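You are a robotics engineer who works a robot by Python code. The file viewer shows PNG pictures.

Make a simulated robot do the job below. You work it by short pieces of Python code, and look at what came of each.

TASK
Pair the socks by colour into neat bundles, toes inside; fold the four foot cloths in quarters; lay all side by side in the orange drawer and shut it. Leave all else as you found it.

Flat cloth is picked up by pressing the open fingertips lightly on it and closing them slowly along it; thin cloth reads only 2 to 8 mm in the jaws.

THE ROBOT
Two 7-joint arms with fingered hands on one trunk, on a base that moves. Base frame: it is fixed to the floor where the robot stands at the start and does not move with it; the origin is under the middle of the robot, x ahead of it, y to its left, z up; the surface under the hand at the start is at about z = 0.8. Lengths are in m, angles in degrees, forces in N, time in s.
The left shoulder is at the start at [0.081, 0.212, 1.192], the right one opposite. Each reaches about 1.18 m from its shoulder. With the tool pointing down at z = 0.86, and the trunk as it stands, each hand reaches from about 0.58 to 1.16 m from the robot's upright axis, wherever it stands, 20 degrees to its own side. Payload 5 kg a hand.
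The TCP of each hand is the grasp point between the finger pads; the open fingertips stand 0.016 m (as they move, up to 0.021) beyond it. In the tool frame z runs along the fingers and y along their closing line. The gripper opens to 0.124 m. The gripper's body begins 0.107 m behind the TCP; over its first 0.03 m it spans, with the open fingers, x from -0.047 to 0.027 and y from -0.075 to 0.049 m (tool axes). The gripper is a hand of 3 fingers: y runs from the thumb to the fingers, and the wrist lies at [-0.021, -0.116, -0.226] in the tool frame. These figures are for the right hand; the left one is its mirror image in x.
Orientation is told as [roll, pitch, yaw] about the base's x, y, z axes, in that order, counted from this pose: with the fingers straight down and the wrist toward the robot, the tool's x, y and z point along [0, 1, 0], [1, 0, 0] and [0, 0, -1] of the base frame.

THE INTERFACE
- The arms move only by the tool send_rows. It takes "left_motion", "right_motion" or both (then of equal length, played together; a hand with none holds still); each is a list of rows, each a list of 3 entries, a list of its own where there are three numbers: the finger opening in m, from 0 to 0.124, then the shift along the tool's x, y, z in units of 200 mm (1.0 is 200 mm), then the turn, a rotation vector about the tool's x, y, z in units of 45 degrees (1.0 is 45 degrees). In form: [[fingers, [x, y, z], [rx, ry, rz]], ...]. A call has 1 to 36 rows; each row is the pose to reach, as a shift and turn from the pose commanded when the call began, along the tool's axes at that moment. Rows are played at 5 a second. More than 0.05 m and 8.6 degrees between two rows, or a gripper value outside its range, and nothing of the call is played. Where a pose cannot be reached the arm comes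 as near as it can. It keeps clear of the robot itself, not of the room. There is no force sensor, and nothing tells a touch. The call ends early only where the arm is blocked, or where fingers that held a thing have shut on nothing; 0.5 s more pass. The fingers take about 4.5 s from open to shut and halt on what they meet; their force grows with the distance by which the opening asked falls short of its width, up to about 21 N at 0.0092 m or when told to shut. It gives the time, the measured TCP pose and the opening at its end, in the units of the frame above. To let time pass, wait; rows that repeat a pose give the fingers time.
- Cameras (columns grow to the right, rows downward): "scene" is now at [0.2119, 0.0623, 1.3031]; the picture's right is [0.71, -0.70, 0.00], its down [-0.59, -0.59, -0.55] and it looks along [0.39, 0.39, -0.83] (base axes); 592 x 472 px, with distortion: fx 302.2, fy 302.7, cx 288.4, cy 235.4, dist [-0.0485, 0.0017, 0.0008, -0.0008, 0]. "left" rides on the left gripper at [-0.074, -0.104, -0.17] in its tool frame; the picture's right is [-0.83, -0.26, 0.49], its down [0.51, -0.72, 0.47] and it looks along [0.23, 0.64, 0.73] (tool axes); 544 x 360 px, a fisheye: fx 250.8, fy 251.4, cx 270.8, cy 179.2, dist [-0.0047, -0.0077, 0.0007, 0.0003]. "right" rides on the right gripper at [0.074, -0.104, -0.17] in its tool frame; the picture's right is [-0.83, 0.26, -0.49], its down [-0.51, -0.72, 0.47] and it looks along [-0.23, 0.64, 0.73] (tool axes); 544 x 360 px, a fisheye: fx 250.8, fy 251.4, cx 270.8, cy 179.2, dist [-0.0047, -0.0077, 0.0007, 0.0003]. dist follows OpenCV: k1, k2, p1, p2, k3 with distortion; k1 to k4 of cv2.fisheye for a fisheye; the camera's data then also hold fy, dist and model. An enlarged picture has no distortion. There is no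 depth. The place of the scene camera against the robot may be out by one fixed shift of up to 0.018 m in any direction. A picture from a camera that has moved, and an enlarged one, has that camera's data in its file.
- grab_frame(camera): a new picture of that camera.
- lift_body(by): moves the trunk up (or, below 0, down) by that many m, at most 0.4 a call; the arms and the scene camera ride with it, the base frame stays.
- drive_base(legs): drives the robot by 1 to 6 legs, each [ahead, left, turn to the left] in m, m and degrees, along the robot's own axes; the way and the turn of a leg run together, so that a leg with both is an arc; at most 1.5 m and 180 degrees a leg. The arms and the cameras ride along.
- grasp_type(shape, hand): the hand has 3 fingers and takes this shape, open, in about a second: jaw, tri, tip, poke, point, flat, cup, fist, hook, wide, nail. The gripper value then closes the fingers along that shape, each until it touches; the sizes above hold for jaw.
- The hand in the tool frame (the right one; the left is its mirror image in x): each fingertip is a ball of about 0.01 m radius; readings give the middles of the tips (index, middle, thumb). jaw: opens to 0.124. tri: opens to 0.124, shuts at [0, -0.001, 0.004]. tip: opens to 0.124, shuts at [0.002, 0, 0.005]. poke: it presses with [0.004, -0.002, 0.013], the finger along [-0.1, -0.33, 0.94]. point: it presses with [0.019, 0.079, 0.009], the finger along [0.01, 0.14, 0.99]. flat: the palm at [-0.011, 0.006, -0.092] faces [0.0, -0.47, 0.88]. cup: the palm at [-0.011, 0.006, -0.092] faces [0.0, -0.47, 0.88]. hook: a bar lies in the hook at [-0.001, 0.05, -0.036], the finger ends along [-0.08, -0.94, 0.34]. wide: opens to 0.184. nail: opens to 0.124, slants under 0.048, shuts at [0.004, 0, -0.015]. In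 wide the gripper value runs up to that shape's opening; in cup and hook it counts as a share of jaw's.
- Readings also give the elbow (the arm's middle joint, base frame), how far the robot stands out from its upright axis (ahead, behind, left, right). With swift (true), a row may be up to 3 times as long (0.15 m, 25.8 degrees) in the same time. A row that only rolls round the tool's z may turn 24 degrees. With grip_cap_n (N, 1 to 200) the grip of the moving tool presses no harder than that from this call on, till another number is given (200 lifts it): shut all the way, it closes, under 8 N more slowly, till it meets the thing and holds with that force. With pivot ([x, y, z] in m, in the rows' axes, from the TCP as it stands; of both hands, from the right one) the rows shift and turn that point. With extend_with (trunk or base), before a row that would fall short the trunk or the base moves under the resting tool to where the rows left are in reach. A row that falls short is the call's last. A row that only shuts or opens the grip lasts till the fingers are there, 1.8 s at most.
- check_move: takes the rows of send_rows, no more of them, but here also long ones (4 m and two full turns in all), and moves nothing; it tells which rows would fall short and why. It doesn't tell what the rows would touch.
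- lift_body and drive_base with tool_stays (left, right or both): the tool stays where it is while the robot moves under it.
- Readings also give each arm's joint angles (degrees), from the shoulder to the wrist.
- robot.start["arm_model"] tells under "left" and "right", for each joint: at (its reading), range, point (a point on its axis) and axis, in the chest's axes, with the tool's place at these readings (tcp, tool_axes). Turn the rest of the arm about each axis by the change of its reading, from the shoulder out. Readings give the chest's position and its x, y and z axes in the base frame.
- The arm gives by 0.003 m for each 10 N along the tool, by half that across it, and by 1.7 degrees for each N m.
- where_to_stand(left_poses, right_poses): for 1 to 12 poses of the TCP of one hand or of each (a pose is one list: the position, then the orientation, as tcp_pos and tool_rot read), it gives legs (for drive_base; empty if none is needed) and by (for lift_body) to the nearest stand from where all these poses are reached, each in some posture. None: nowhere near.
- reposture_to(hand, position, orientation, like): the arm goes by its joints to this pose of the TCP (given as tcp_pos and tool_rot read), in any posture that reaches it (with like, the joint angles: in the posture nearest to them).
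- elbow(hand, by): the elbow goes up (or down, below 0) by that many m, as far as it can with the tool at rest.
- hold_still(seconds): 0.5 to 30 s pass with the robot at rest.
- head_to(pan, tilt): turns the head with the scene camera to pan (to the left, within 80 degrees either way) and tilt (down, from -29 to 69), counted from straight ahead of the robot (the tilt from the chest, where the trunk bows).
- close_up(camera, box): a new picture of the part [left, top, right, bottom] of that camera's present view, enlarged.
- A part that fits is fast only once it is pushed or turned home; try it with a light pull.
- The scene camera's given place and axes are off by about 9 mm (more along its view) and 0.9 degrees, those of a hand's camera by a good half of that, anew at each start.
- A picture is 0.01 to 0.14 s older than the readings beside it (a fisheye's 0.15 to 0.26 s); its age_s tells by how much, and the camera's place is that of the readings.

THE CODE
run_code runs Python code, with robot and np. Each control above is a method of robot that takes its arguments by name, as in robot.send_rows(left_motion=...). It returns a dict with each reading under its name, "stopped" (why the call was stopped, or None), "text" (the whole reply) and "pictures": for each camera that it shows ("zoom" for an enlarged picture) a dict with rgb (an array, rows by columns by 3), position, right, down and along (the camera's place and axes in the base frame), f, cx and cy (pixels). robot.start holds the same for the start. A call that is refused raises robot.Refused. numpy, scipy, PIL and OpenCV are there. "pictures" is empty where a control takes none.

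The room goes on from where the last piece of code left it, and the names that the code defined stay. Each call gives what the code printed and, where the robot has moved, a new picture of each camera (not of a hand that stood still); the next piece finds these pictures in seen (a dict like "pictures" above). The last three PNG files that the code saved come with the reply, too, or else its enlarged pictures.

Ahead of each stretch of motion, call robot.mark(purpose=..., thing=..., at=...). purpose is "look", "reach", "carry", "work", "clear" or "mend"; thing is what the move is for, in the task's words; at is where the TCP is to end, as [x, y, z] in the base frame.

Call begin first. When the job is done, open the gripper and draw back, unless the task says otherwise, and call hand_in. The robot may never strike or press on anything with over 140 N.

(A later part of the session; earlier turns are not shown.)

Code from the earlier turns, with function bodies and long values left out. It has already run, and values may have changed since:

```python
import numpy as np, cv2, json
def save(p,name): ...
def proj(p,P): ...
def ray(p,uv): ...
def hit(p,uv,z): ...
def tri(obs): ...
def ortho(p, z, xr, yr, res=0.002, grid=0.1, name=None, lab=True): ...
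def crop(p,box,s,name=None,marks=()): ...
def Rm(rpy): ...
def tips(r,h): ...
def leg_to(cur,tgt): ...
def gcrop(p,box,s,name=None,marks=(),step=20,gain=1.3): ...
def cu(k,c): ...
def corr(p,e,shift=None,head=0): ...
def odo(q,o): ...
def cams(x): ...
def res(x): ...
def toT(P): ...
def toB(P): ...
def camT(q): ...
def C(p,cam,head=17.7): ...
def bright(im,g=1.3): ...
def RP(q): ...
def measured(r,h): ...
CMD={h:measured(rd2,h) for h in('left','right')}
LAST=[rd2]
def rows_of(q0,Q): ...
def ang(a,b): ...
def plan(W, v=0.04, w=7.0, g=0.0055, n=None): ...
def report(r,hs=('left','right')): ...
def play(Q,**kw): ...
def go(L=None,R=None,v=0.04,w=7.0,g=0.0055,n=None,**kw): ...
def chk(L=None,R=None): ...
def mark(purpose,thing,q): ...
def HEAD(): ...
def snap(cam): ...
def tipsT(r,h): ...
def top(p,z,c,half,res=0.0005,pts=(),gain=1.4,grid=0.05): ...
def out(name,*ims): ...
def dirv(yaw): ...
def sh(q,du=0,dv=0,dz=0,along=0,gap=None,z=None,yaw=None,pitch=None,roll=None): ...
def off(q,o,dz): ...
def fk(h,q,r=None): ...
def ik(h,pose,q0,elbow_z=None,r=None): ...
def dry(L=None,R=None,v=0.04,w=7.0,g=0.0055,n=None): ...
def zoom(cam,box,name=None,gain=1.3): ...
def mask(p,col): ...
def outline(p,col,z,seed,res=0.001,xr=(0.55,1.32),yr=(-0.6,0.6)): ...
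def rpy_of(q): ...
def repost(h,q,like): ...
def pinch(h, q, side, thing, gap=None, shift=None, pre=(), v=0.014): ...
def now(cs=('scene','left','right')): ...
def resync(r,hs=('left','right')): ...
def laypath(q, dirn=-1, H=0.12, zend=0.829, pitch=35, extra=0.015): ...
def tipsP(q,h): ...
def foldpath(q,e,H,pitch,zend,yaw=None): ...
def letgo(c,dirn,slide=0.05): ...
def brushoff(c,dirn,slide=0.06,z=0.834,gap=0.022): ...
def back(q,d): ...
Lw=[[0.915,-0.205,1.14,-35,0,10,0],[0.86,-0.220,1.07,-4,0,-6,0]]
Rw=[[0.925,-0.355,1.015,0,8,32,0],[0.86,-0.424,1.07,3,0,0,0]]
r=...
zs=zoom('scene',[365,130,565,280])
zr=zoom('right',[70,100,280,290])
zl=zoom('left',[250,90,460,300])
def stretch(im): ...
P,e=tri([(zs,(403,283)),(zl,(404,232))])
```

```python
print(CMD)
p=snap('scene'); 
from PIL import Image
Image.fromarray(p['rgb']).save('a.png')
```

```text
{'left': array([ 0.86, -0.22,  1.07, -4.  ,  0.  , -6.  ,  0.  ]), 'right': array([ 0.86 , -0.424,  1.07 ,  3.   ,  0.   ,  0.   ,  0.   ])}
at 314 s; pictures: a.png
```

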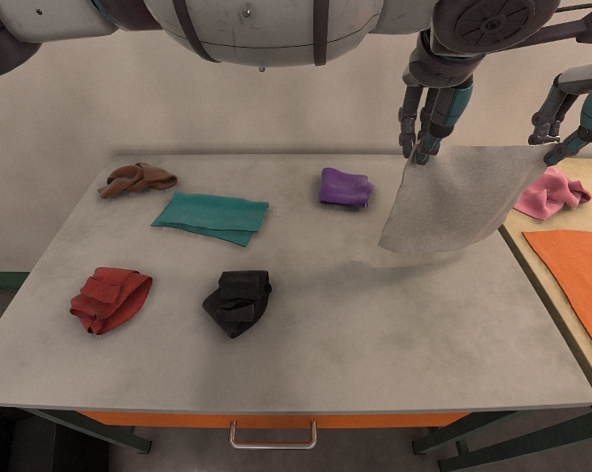

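```python
zs=zoom('scene',[360,110,580,290]); pl=snap('left'); pr=snap('right')
out('a.png',bright(zs['rgb'],1.4)); out('b.png',bright(pl['rgb'],1.3),bright(pr['rgb'],1.3))
print(zs['rgb'].shape)
```

```text
(476, 592, 3)
at 314 s; pictures: a.png, b.png
```

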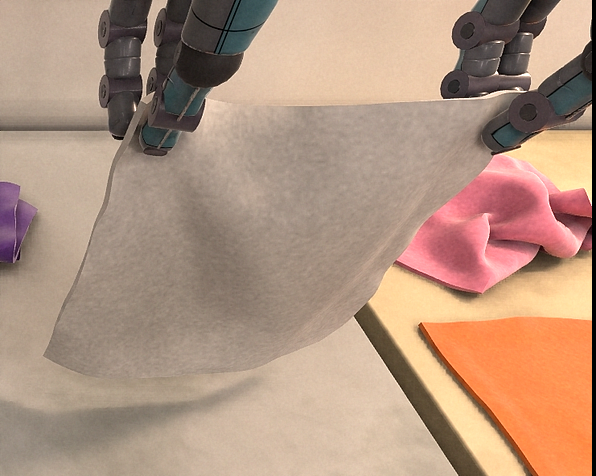

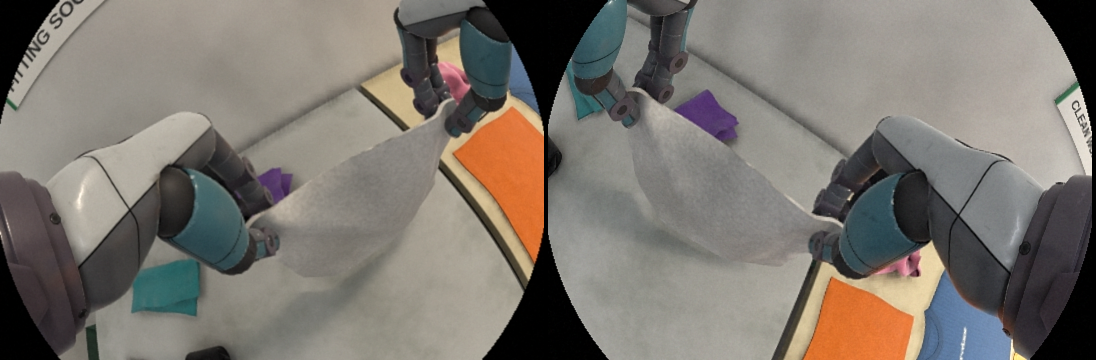

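```python
zl=zoom('left',[250,90,490,310]); zr=zoom('right',[60,90,310,310])
out('a.png',stretch(zl['rgb']),stretch(zr['rgb']))
zs2=zoom('scene',[420,170,540,270]); out('b.png',stretch(zs2['rgb']))
print(zl['rgb'].shape,zr['rgb'].shape, zl['position'],zr['position'],zs['position'])
```

```text
(544, 544, 3) (544, 544, 3) [ 0.7531 -0.2697  1.2495] [ 0.7591 -0.3535  1.2438] [ 0.474  -0.0175  1.3153]
at 314 s; pictures: a.png, b.png
```

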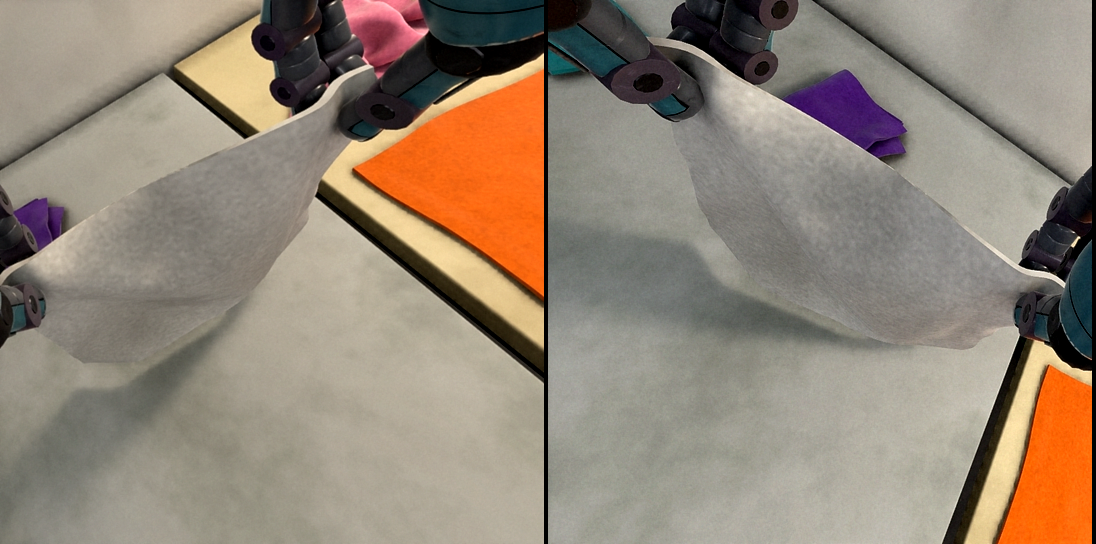

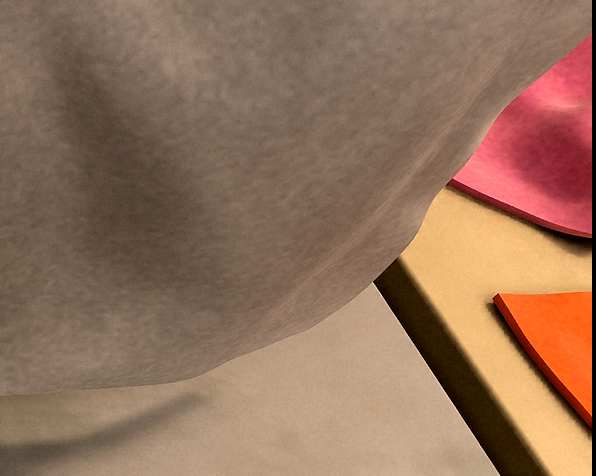

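```python
l,r_=CMD['left'].copy(),CMD['right'].copy()
def both(pts,l=l,r_=r_,dv=0):
    L=[];R=[]
    for u,z,p in pts:
        a=l.copy();b=r_.copy();a[0]=b[0]=u;a[2]=b[2]=z;a[4]=b[4]=p;a[1]+=dv;b[1]+=dv;L.append(a);R.append(b)
    return L,R
L,R=both([(0.835,1.035,0),(0.875,1.012,0),(0.94,0.98,0),(0.99,0.94,0)])
if dry(L,R,v=0.02):
    mark('work','white foot cloth',R[-1]); go(L=L,R=R,v=0.02)
    zs=zoom('scene',[330,130,570,330]); zl=snap('left'); zr=snap('right')
    out('a.png',bright(zs['rgb'],1.4),top(zs,0.806,(0.9,-0.33),0.17,0.0007))
```

```text
12 rows: every row is in reach
left t=317.2 pos [ 0.991  -0.221   0.9398] ypr [-4.1  0.1 -6. ] gap 0.0065 err mm [ 1.  -1.  -0.2] tip bottoms [0.9266 0.9252 0.9284]
right t=317.2 pos [ 0.9908 -0.4239  0.94  ] ypr [3.  0.1 0.1] gap 0.0077 err mm [ 0.8  0.1 -0. ] tip bottoms [0.9262 0.9271 0.9277]
at 317 s; pictures: scene, right, left, a.png
```

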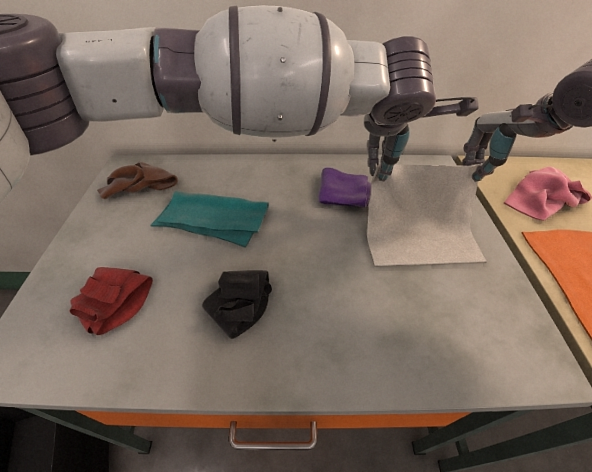

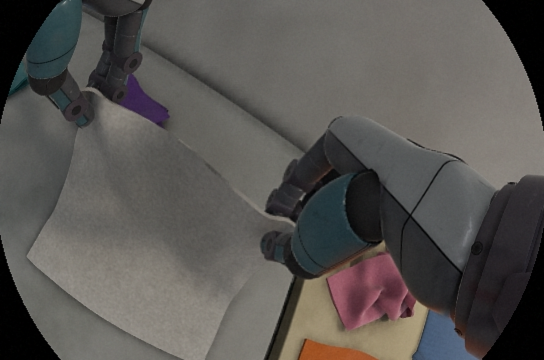

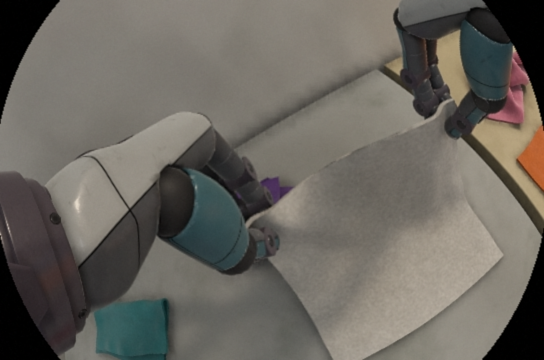

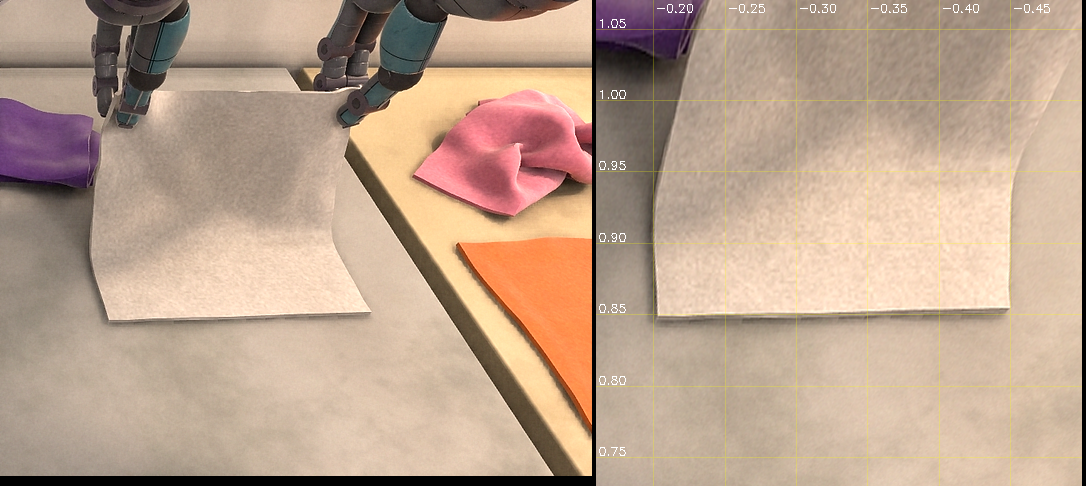

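```python
zs=zoom('scene',[355,140,495,220]); zl=zoom('left',[390,60,500,170]); zr=zoom('right',[40,50,150,160])
out('a.png',bright(zs['rgb'],1.5)); out('b.png',bright(zl['rgb'],1.6),bright(zr['rgb'],1.6))
zl2=zoom('left',[210,180,320,290]); zr2=zoom('right',[230,180,340,290]); out('c.png',bright(zl2['rgb'],1.6),bright(zr2['rgb'],1.6))
```

```text
at 317 s; pictures: a.png, b.png, c.png
```

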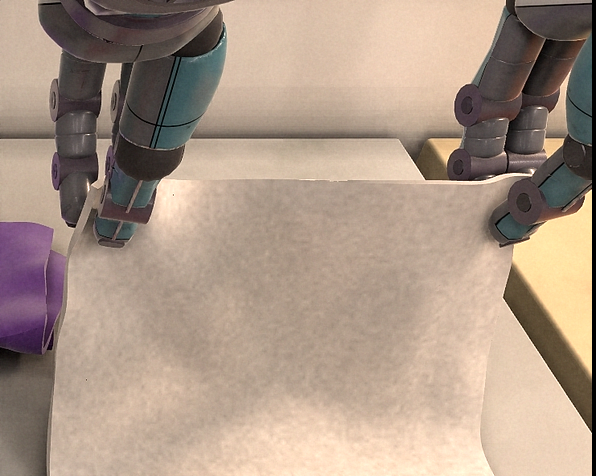

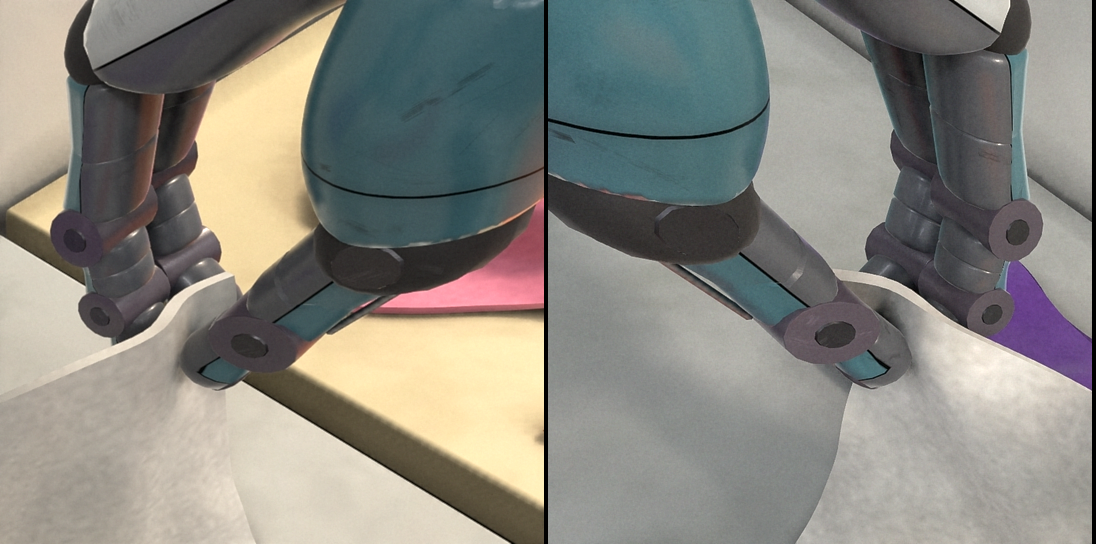

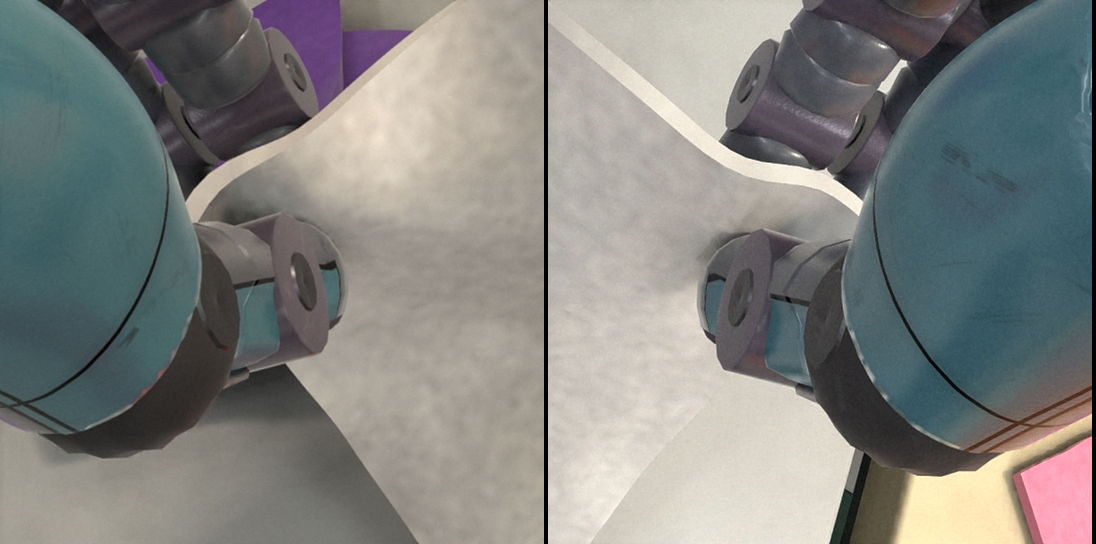

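```python
l,r_=CMD['left'].copy(),CMD['right'].copy()
L,R=both([(0.978,0.915,-8),(0.935,0.888,-22),(0.893,0.862,-34),(0.862,0.841,-42)],l,r_,dv=-0.002)
for q in R[1:]: q[0]+=0.004
for q,y in zip(L,(-3,-2,0,0)): q[3]=y; q[5]=-3
for q in R: q[3]=1
if dry(L,R,v=0.018,w=5):
    mark('work','white foot cloth',R[-1]); go(L=L,R=R,v=0.018,w=5)
    zs=zoom('scene',[330,170,550,330])
    out('a.png',bright(zs['rgb'],1.4),top(zs,0.81,(0.9,-0.33),0.17,0.0007))
```

```text
10 rows: every row is in reach
left t=320.0 pos [ 0.8628 -0.2219  0.8409] ypr [ -0.3 -41.8  -2.8] gap 0.0067 err mm [ 0.8  0.1 -0.1] tip bottoms [0.8354 0.8339 0.8245]
right t=320.0 pos [ 0.8672 -0.4261  0.8405] ypr [  1.1 -42.    0.2] gap 0.0082 err mm [ 1.2 -0.1 -0.5] tip bottoms [0.8361 0.8358 0.8251]
at 320 s; pictures: scene, right, left, a.png
```

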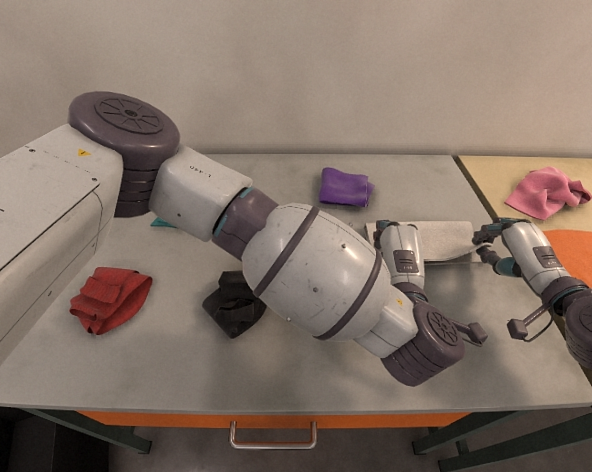

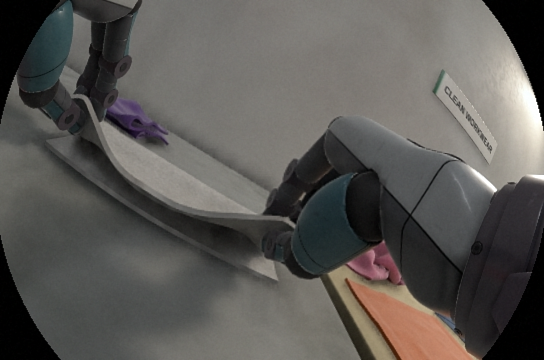

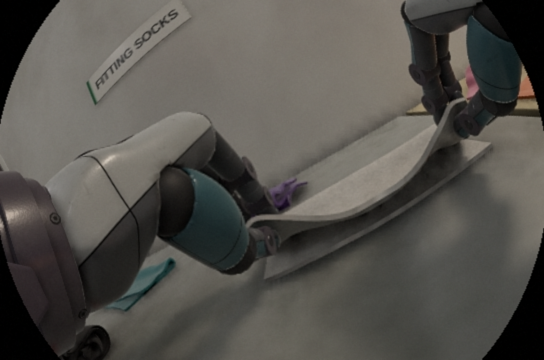

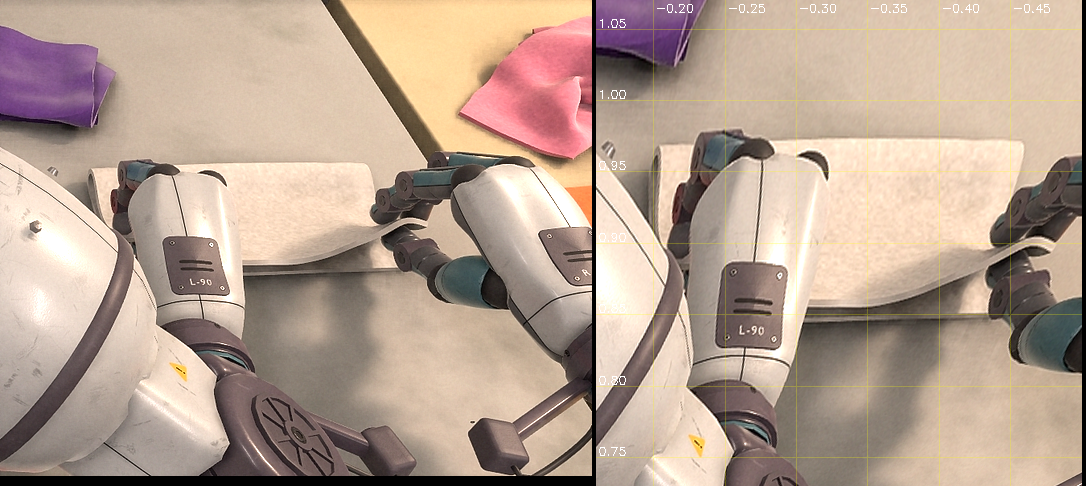

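```python
print(CMD)
def rel(c):
    a=sh(c,dz=-0.002,along=-0.002,gap=0.014); b=sh(a,dz=0.001,along=-0.002,gap=0.03,pitch=-38)
    d=sh(b,along=-0.045,dz=0.004,pitch=-26,gap=0.036)
    return [a,b,d,sh(d,dz=0.06,along=-0.008,pitch=-10,gap=0.044)]
L=rel(CMD['left']); R=rel(CMD['right'])
L.append(sh(L[-1],dz=0.06,du=0.02,dv=0.06,pitch=0,roll=0,yaw=-20,gap=0.046))
R.append(sh(R[-1],dz=0.04,du=0.04,dv=-0.02,pitch=0,roll=0,yaw=20,gap=0.046))
if dry(L,R,v=[0.01,0.01,0.015,0.03,0.04],g=0.006):
    mark('clear','white foot cloth',R[-1]); go(L=L,R=R,v=[0.01,0.01,0.015,0.03,0.04],g=0.006)
    zs=zoom('scene',[330,170,550,330])
    out('a.png',bright(zs['rgb'],1.4),top(zs,0.815,(0.9,-0.33),0.17,0.0007))
```

```text
{'left': array([  0.862,  -0.222,   0.841,   0.   , -42.   ,  -3.   ,   0.   ]), 'right': array([  0.866,  -0.426,   0.841,   1.   , -42.   ,   0.   ,   0.   ])}
16 rows: every row is in reach
left t=325.2 pos [ 0.826  -0.1635  0.9637] ypr [-19.9   0.    0. ] gap 0.0463 err mm [ 1.  -1.5 -0.3] tip bottoms [0.9485 0.9486 0.9511]
right t=325.2 pos [ 0.8497 -0.4477  0.9437] ypr [20.2 -0.2 -0.1] gap 0.0451 err mm [ 0.7 -0.7 -0.3] tip bottoms [0.9288 0.929  0.9294]
at 325 s; pictures: scene, right, left, a.png
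```

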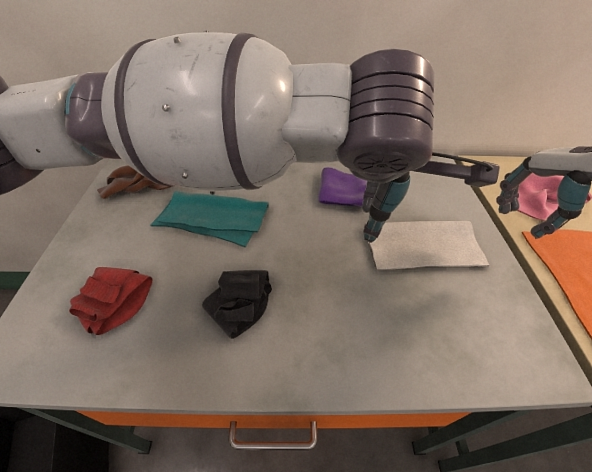

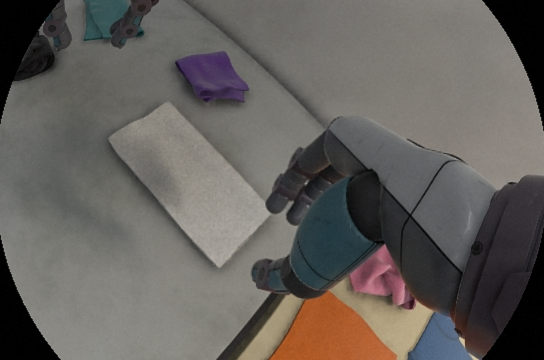

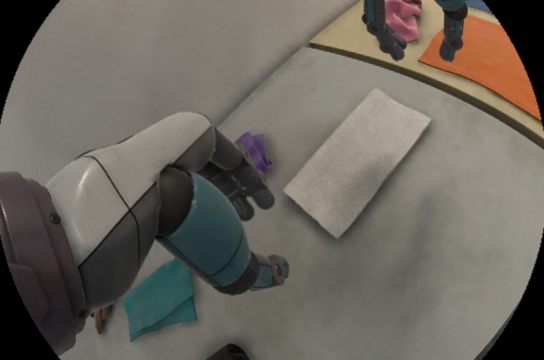

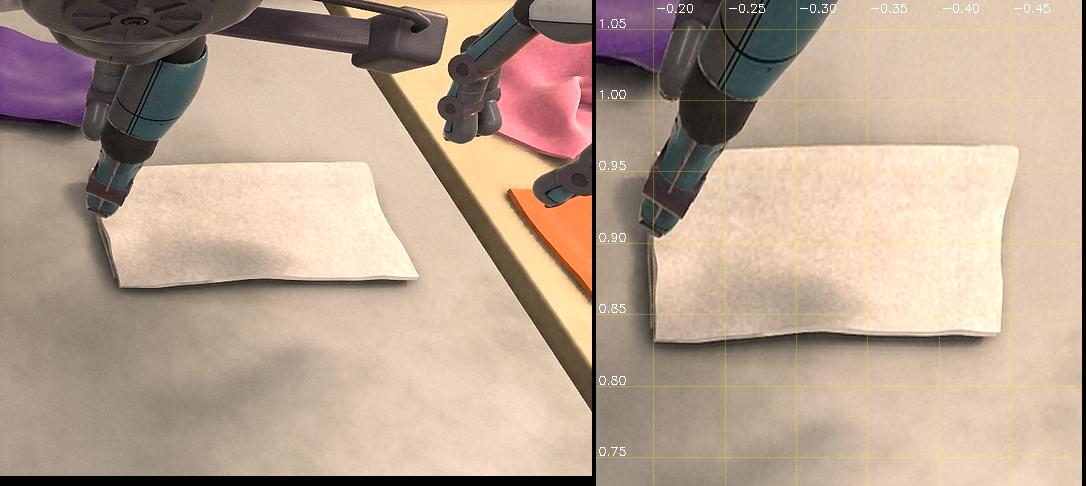

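```python
zl=zoom('left',[270,75,450,255]); zr=zoom('right',[95,90,285,280])
out('a.png',top(zl,0.812,(0.9,-0.325),(0.1,0.15),0.00055,gain=1.6),top(zr,0.812,(0.9,-0.325),(0.1,0.15),0.00055,gain=1.6))
out('b.png',bright(zl['rgb'],1.6),bright(zr['rgb'],1.6))
for h,yaw,p in (('left',-90,-42),('right',-90,-42),('right',90,42)):
    q=np.array([0.9,-0.403,0.823,yaw,0,0,0.048]); W=[sh(q,dz=0.04),q]+foldpath(q,(0.9,-0.256),0.075,p,0.85)
    W+=[sh(W[-1],dv=0.06,pitch=p*0.55)]
    print(h,yaw); dry(**{'L' if h=='left' else 'R':W})
print(LAST[0]['text'][-900:])
```

```text
left -90
47 rows: every row is in reach
right -90
57 rows: right hand would fall short: row 29, 30, 31, 32, 33, 34, 35, 36 (row 29: the arm would meet the other arm; short by 0.034 m and 8.0 degrees; another posture of the arm reaches the last pose; with extend_with the robot looks for a place from which the rows are in reach)
right 90
47 rows: right hand would fall short: row 34 (row 34: the arm would meet the other arm; short by 0.015 m and 1.0 degrees; another posture of the arm reaches the last pose; with extend_with the robot looks for a place from which the rows are in reach)
335, 0.0052], [0.016, 0.0336, 0.0051], [-0.0001, -0.0347, 0.0026]]
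left_joint angles: [115.3, 19.7, -85.6, 121.0, 50.7, -88.6, 80.2]
left_elbow: [0.5531, 0.7908, 1.154]
right_tcp_pos: [0.8631, 0.0685, 0.9437]
right_tool_rot: [-0.1, -0.2, 37.9]
right_finger_gap: 0.0451
right_shape: jaw
right_fingertips: [[0.0078, 0.0321, 0.005], [-0.0155, 0.0318, 0.0048], [-0.0001, -0.0346, 0.0042]]
right_joint angles: [15.2, 125.1, -12.3, 119.6, 103.7, -12.9, 8.9]
right_elbow: [0.4989, -0.2191, 1.443]
left joints allow a turn about the tool's z of: [240.0, -130.0]
right joints allow a turn about the tool's z of: [0.0, -190.0]
trunk travel left (down, up): [-0.388, 0.176]
robot x, y, heading: [0.1414, 0.3035, 17.9]
stands out: [0.7, 0.28, 0.41, 0.7]
chest position: [0.1999, 0.3236, 1.2033]
chest axes: [[0.8218, 0.2598, -0.5071], [-0.3015, 0.9535, 0.0], [0.4835, 0.1529, 0.8619]]
head pan, tilt: [0.0, 48.0]
at 325 s; pictures: scene, a.png, b.png
```

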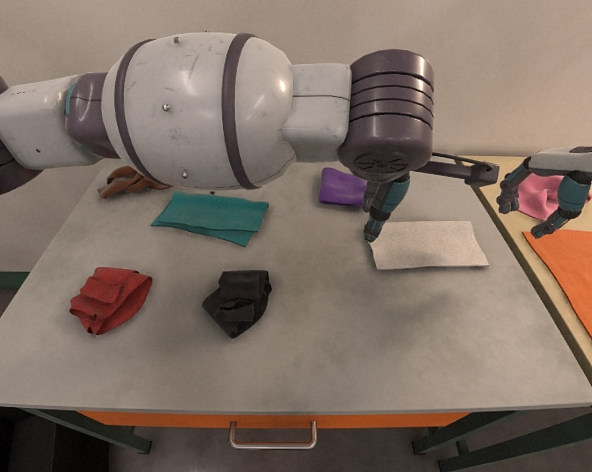

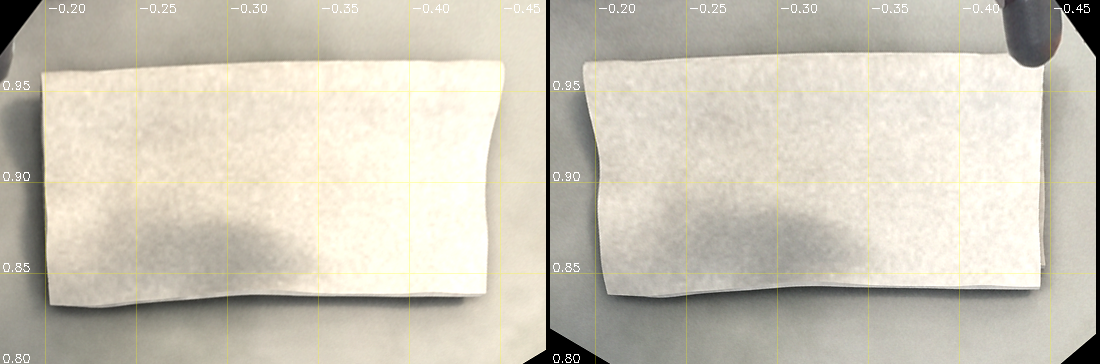

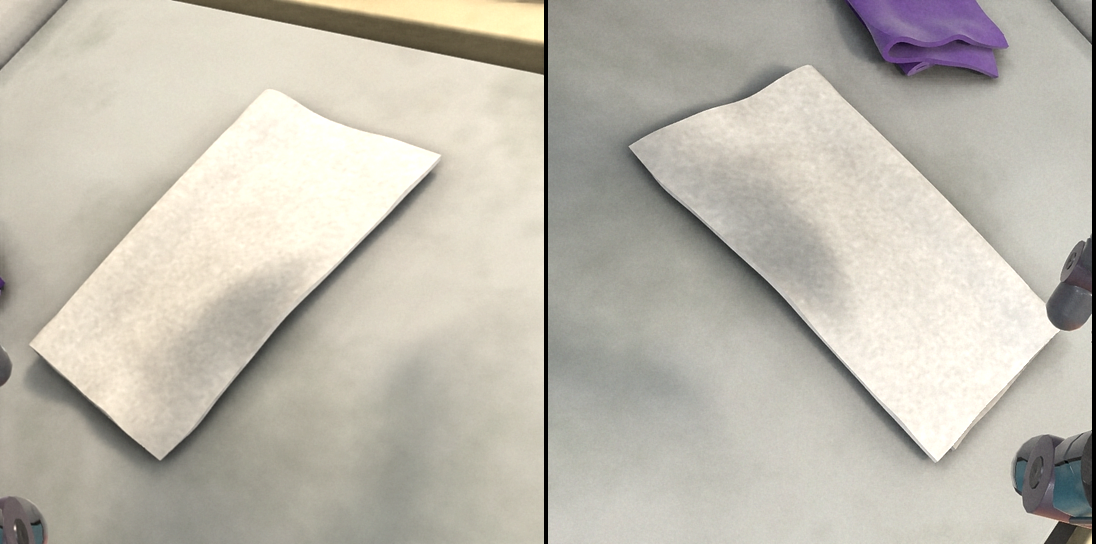

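```python
q=np.array([0.900,-0.403,0.823,90,0,0,0.05])
tl=np.array([0.925,0.105,0.89,-104,0,0,0.044])
L=[sh(CMD['left'],du=0.05,dv=0.14,yaw=-60,dz=-0.01),tl]
R=[sh(q,du=-0.02,dv=-0.02,z=0.905,yaw=62),sh(q,z=0.852)]
if dry(L,R,w=7.5):
    mark('reach','white foot cloth',q); go(L=L,R=R,w=7.5)
    zr=snap('right'); zs=zoom('scene',[330,170,550,330])
    print(tipsP(q,'right'))
    out('a.png',top(zr,0.812,(0.9,-0.35),(0.1,0.15),0.00055,gain=1.6,pts=[(*p[:3],0.01) for p in tipsP(q,'right')]))
    print(LAST[0]['right_joint angles'] if 'right_joint angles' in LAST[0] else LAST[0].keys())
```

```text
12 rows: every row is in reach
left t=328.7 pos [0.9259 0.1046 0.8896] ypr [-104.     0.    -0.1] gap 0.0451 err mm [ 0.9 -0.4 -0.4] tip bottoms [0.8748 0.8746 0.8769]
right t=328.7 pos [ 0.9013 -0.403   0.8512] ypr [90.  -0.2 -0.2] gap 0.0480 err mm [ 1.3 -0.  -0.8] tip bottoms [0.8358 0.8365 0.8375]
[array([ 0.892, -0.367,  0.819,  0.009]), array([ 0.916, -0.367,  0.819,  0.009]), array([ 0.9  , -0.439,  0.819,  0.009])]
[-33.5, 117.7, 38.7, 91.9, 145.4, -55.7, -92.0]
at 329 s; pictures: scene, right, left, a.png
```

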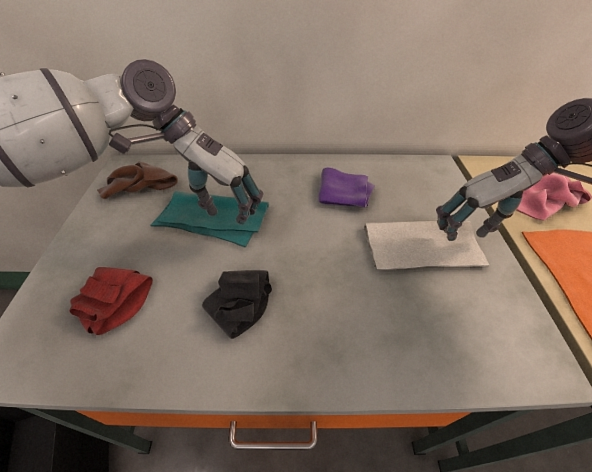

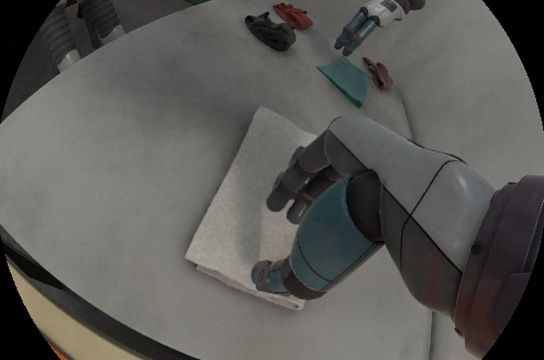

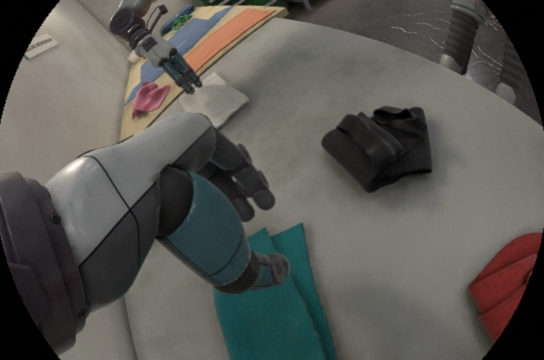

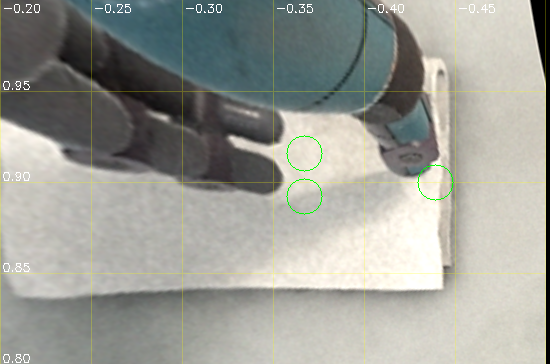

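```python
q=np.array([0.900,-0.398,0.823,90,0,0,0.05]); q1=sh(q,dv=0.013,gap=0)
W=[q,q1]+foldpath(q1,(0.9,-0.258),0.072,42,0.851); W+=[sh(W[-1],dv=0.06,pitch=22)]
if dry(R=W,g=0.02):
    Q=pinch('right',q,1,'white foot cloth',shift=0.013) if False else None
    mark('reach','white foot cloth',q1)
    Q1=plan({'right':[q]},v=0.012)['right']; keep=CMD['right'].copy(); CMD['right']=q.copy()
    Q2=plan({'right':[q1,q1]},n=[11,2])['right']; CMD['right']=keep
    play({'right':np.vstack([Q1,Q2])},grip_cap_n=200)
    zr=zoom('right',[170,130,400,340]); zs=zoom('scene',[350,170,530,300])
    out('a.png',bright(zs['rgb'],1.4),bright(zr['rgb'],1.5))
```

```text
22 rows: every row is in reach
right t=332.5 pos [ 0.9013 -0.3854  0.8243] ypr [90.  -0.2 -0.2] gap 0.0098 err mm [ 1.3 -0.4  1.3] tip bottoms [0.8107 0.81   0.8141]
at 332 s; pictures: scene, right, a.png
```

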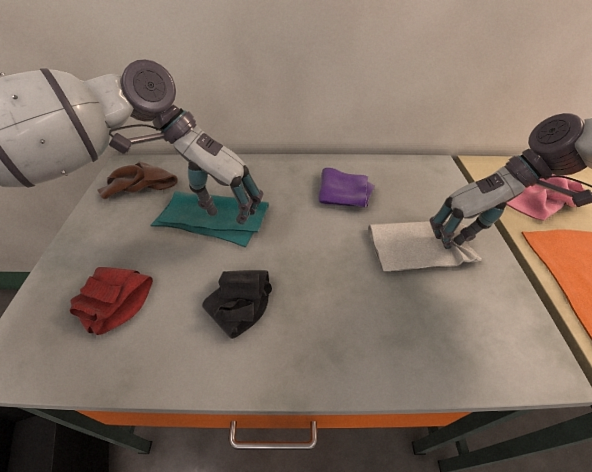

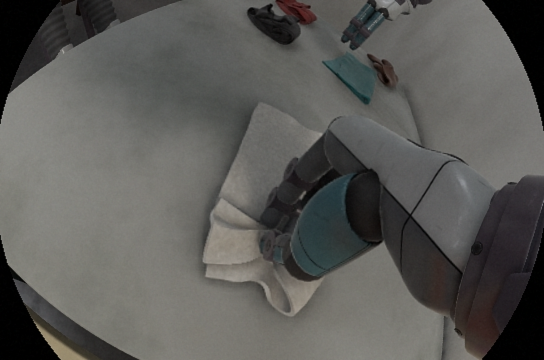

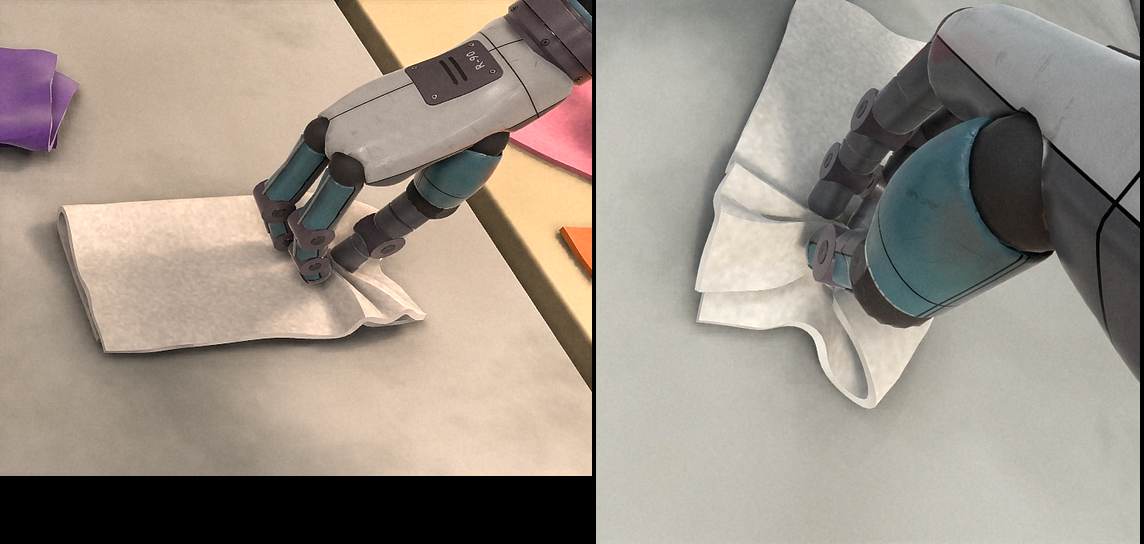

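```python
q1=CMD['right'].copy(); FP=foldpath(q1,(0.897,-0.262),0.072,42,0.851)
mark('work','white foot cloth',FP[-1]); go(R=[sh(FP[0],dz=0.008)],v=0.012,grip_cap_n=200)
zr=zoom('right',[150,130,400,355]); zs=zoom('scene',[350,170,530,300])
out('a.png',bright(zs['rgb'],1.4),bright(zr['rgb'],1.5))
```

```text
right t=333.9 pos [ 0.9006 -0.3775  0.8702] ypr [90.   6.3  0. ] gap 0.0072 err mm [ 0.7  0.1 -0.4] tip bottoms [0.8532 0.8552 0.8595]
at 334 s; pictures: scene, right, a.png
```

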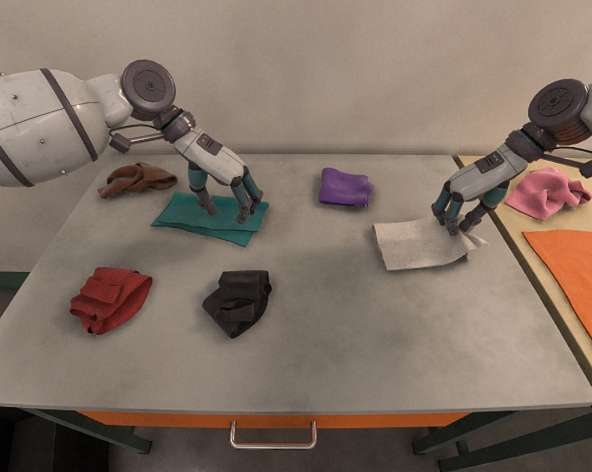

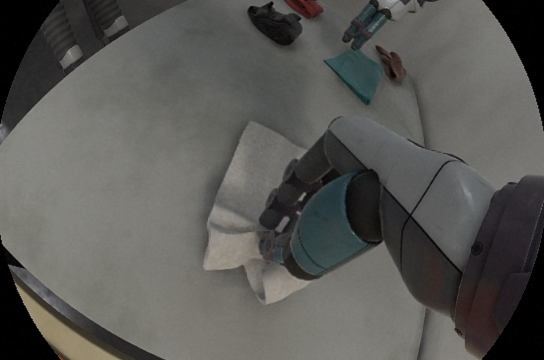

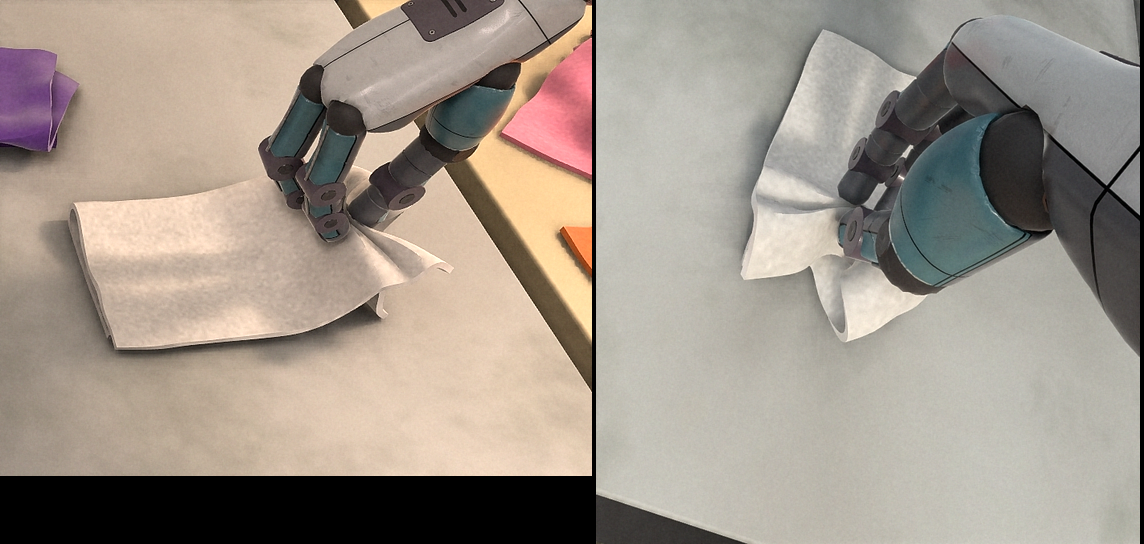

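```python
c=CMD['right'].copy()
a=sh(c,z=0.829,dv=-0.004,pitch=0); b=sh(a,dv=-0.016,gap=0.046,z=0.831); d=sh(b,dv=-0.012,z=0.856,pitch=-5.5)
mark('mend','white foot cloth',d); go(R=[a,b,d],v=0.012,g=0.006)
zr=zoom('right',[150,90,400,355]); zs=zoom('scene',[350,170,530,300])
out('a.png',bright(zs['rgb'],1.4),bright(zr['rgb'],1.5))
out('b.png',top(zs,0.812,(0.9,-0.34),(0.1,0.15),0.00055,gain=1.4),top(zr,0.812,(0.9,-0.34),(0.1,0.15),0.00055,gain=1.5))
```

```text
right t=337.6 pos [ 0.9012 -0.4098  0.8559] ypr [90.1 -5.3 -0.1] gap 0.0454 err mm [ 1.4 -0.2 -0.1] tip bottoms [0.8443 0.8435 0.8387]
at 338 s; pictures: scene, right, a.png, b.png
```

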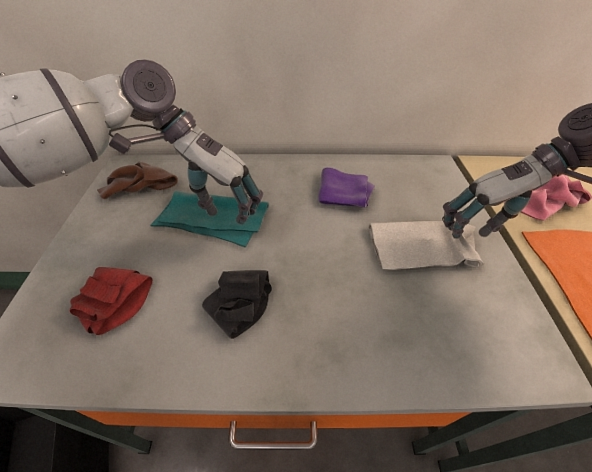

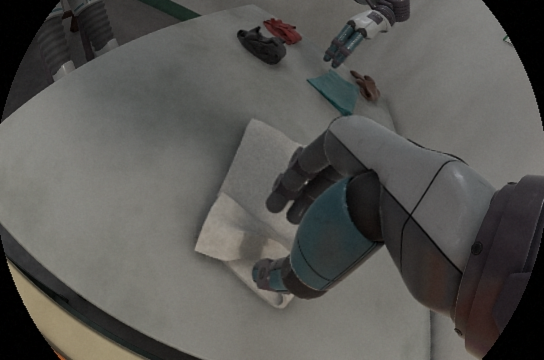

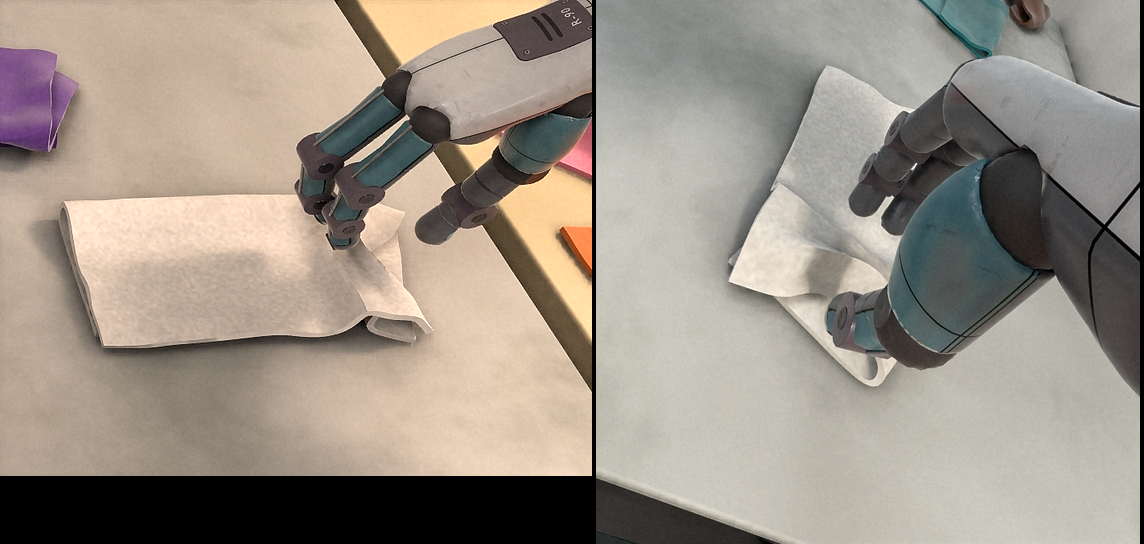

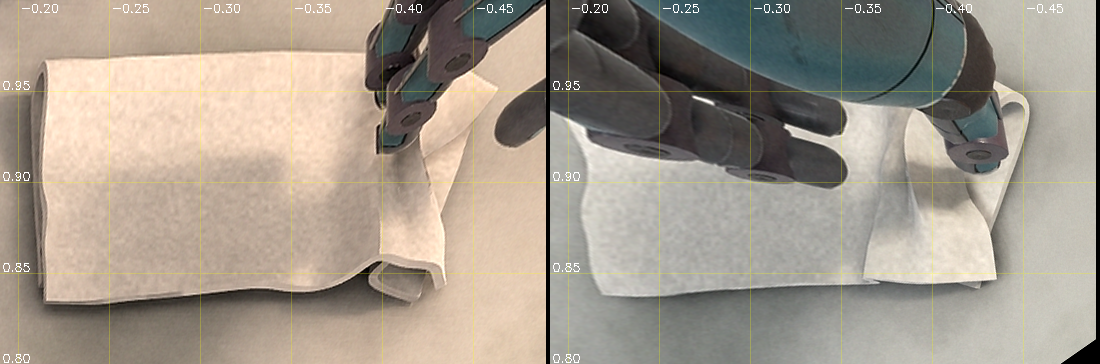

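```python
zs=zoom('scene',[435,225,505,280]); zr=zoom('right',[185,185,315,315])
out('a.png',stretch(zs['rgb']),stretch(zr['rgb']))
zl=zoom('left',[170,55,260,135]); out('b.png',stretch(zl['rgb']))
```

```text
at 338 s; pictures: a.png, b.png
```

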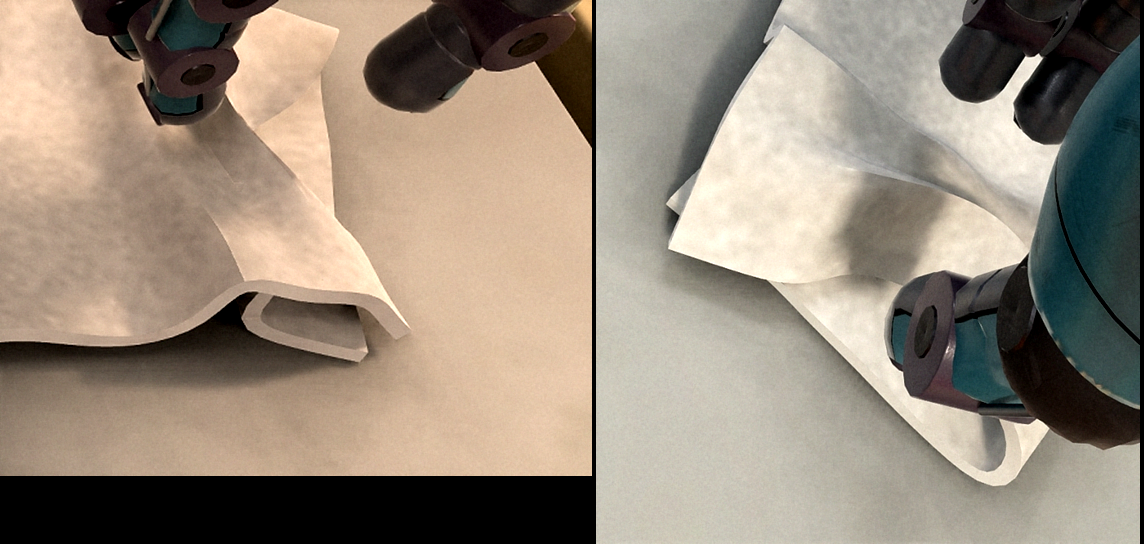

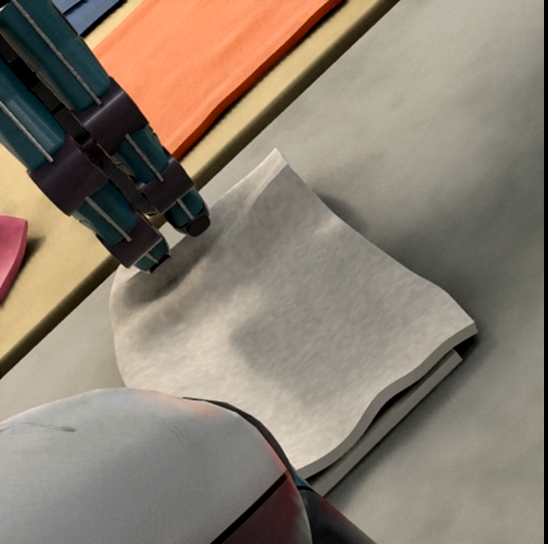

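```python
q=np.array([0.897,-0.240,0.8208,90,3.5,0,0.073])
pre=[sh(CMD['right'],dv=0.06,z=0.875,gap=0.056,pitch=0),sh(q,z=0.856)]
if dry(R=pre+[q,sh(q,dv=-0.028,gap=0.015)],g=0.02):
    mark('reach','white foot cloth',q); go(R=pre,v=0.035)
    zr=snap('right'); zs=zoom('scene',[330,170,510,300]); P=[(*p[:3],0.01) for p in tipsP(q,'right')]; print(P)
    out('a.png',top(zs,0.81,(0.9,-0.3),(0.1,0.15),0.00055,gain=1.4,pts=P),top(zr,0.81,(0.9,-0.3),(0.1,0.15),0.00055,gain=1.6,pts=P))
```

```text
9 rows: every row is in reach
right t=339.0 pos [ 0.8985 -0.2398  0.8543] ypr [89.9  3.4  0.3] gap 0.0698 err mm [ 1.5  0.2 -1.7] tip bottoms [0.8364 0.8362 0.8438]
[(np.float64(0.889), np.float64(-0.19283279123310074), np.float64(0.8139076551784068), 0.01), (np.float64(0.913), np.float64(-0.19283279123310074), np.float64(0.8139076551784068), 0.01), (np.float64(0.897), np.float64(-0.2876555970831781), np.float64(0.8197072664342182), 0.01)]
at 339 s; pictures: scene, right, a.png
```

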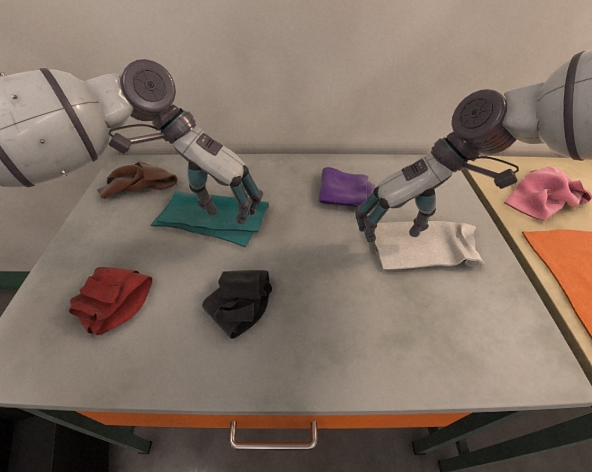

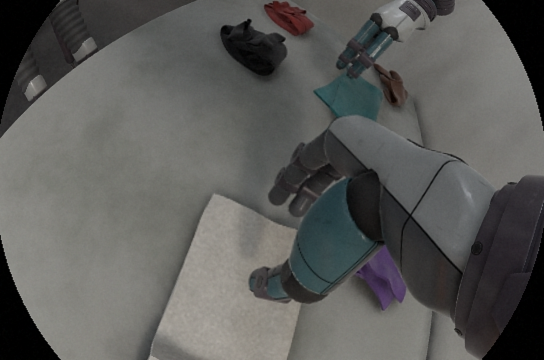

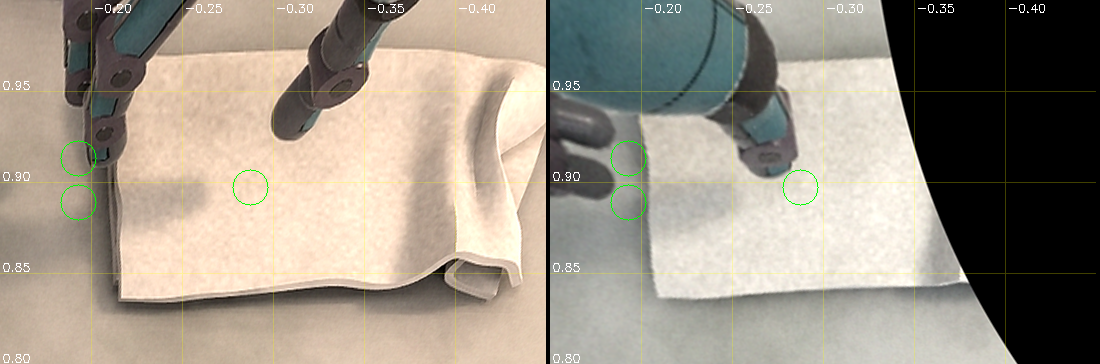

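```python
q=np.array([0.897,-0.239,0.8208,90,3.5,0,0.073]); q1=sh(q,dv=-0.029,gap=0.012,z=0.8188); q2=sh(q1,gap=0)
mark('reach','white foot cloth',q2)
Q1=plan({'right':[q]},v=0.012)['right']; keep=CMD['right'].copy(); CMD['right']=q.copy()
Q2=plan({'right':[q1,q2,q2]},n=[12,2,2])['right']; CMD['right']=keep
play({'right':np.vstack([Q1,Q2])},grip_cap_n=200)
zr=zoom('right',[170,130,400,355]); zs=zoom('scene',[340,170,510,300])
out('a.png',bright(zs['rgb'],1.4),bright(zr['rgb'],1.5))
```

```text
right t=342.9 pos [ 0.8986 -0.2677  0.8197] ypr [89.9  3.7 -0. ] gap 0.0175 err mm [1.6 0.3 0.9] tip bottoms [0.8043 0.8057 0.8098]
at 343 s; pictures: scene, right, a.png
```

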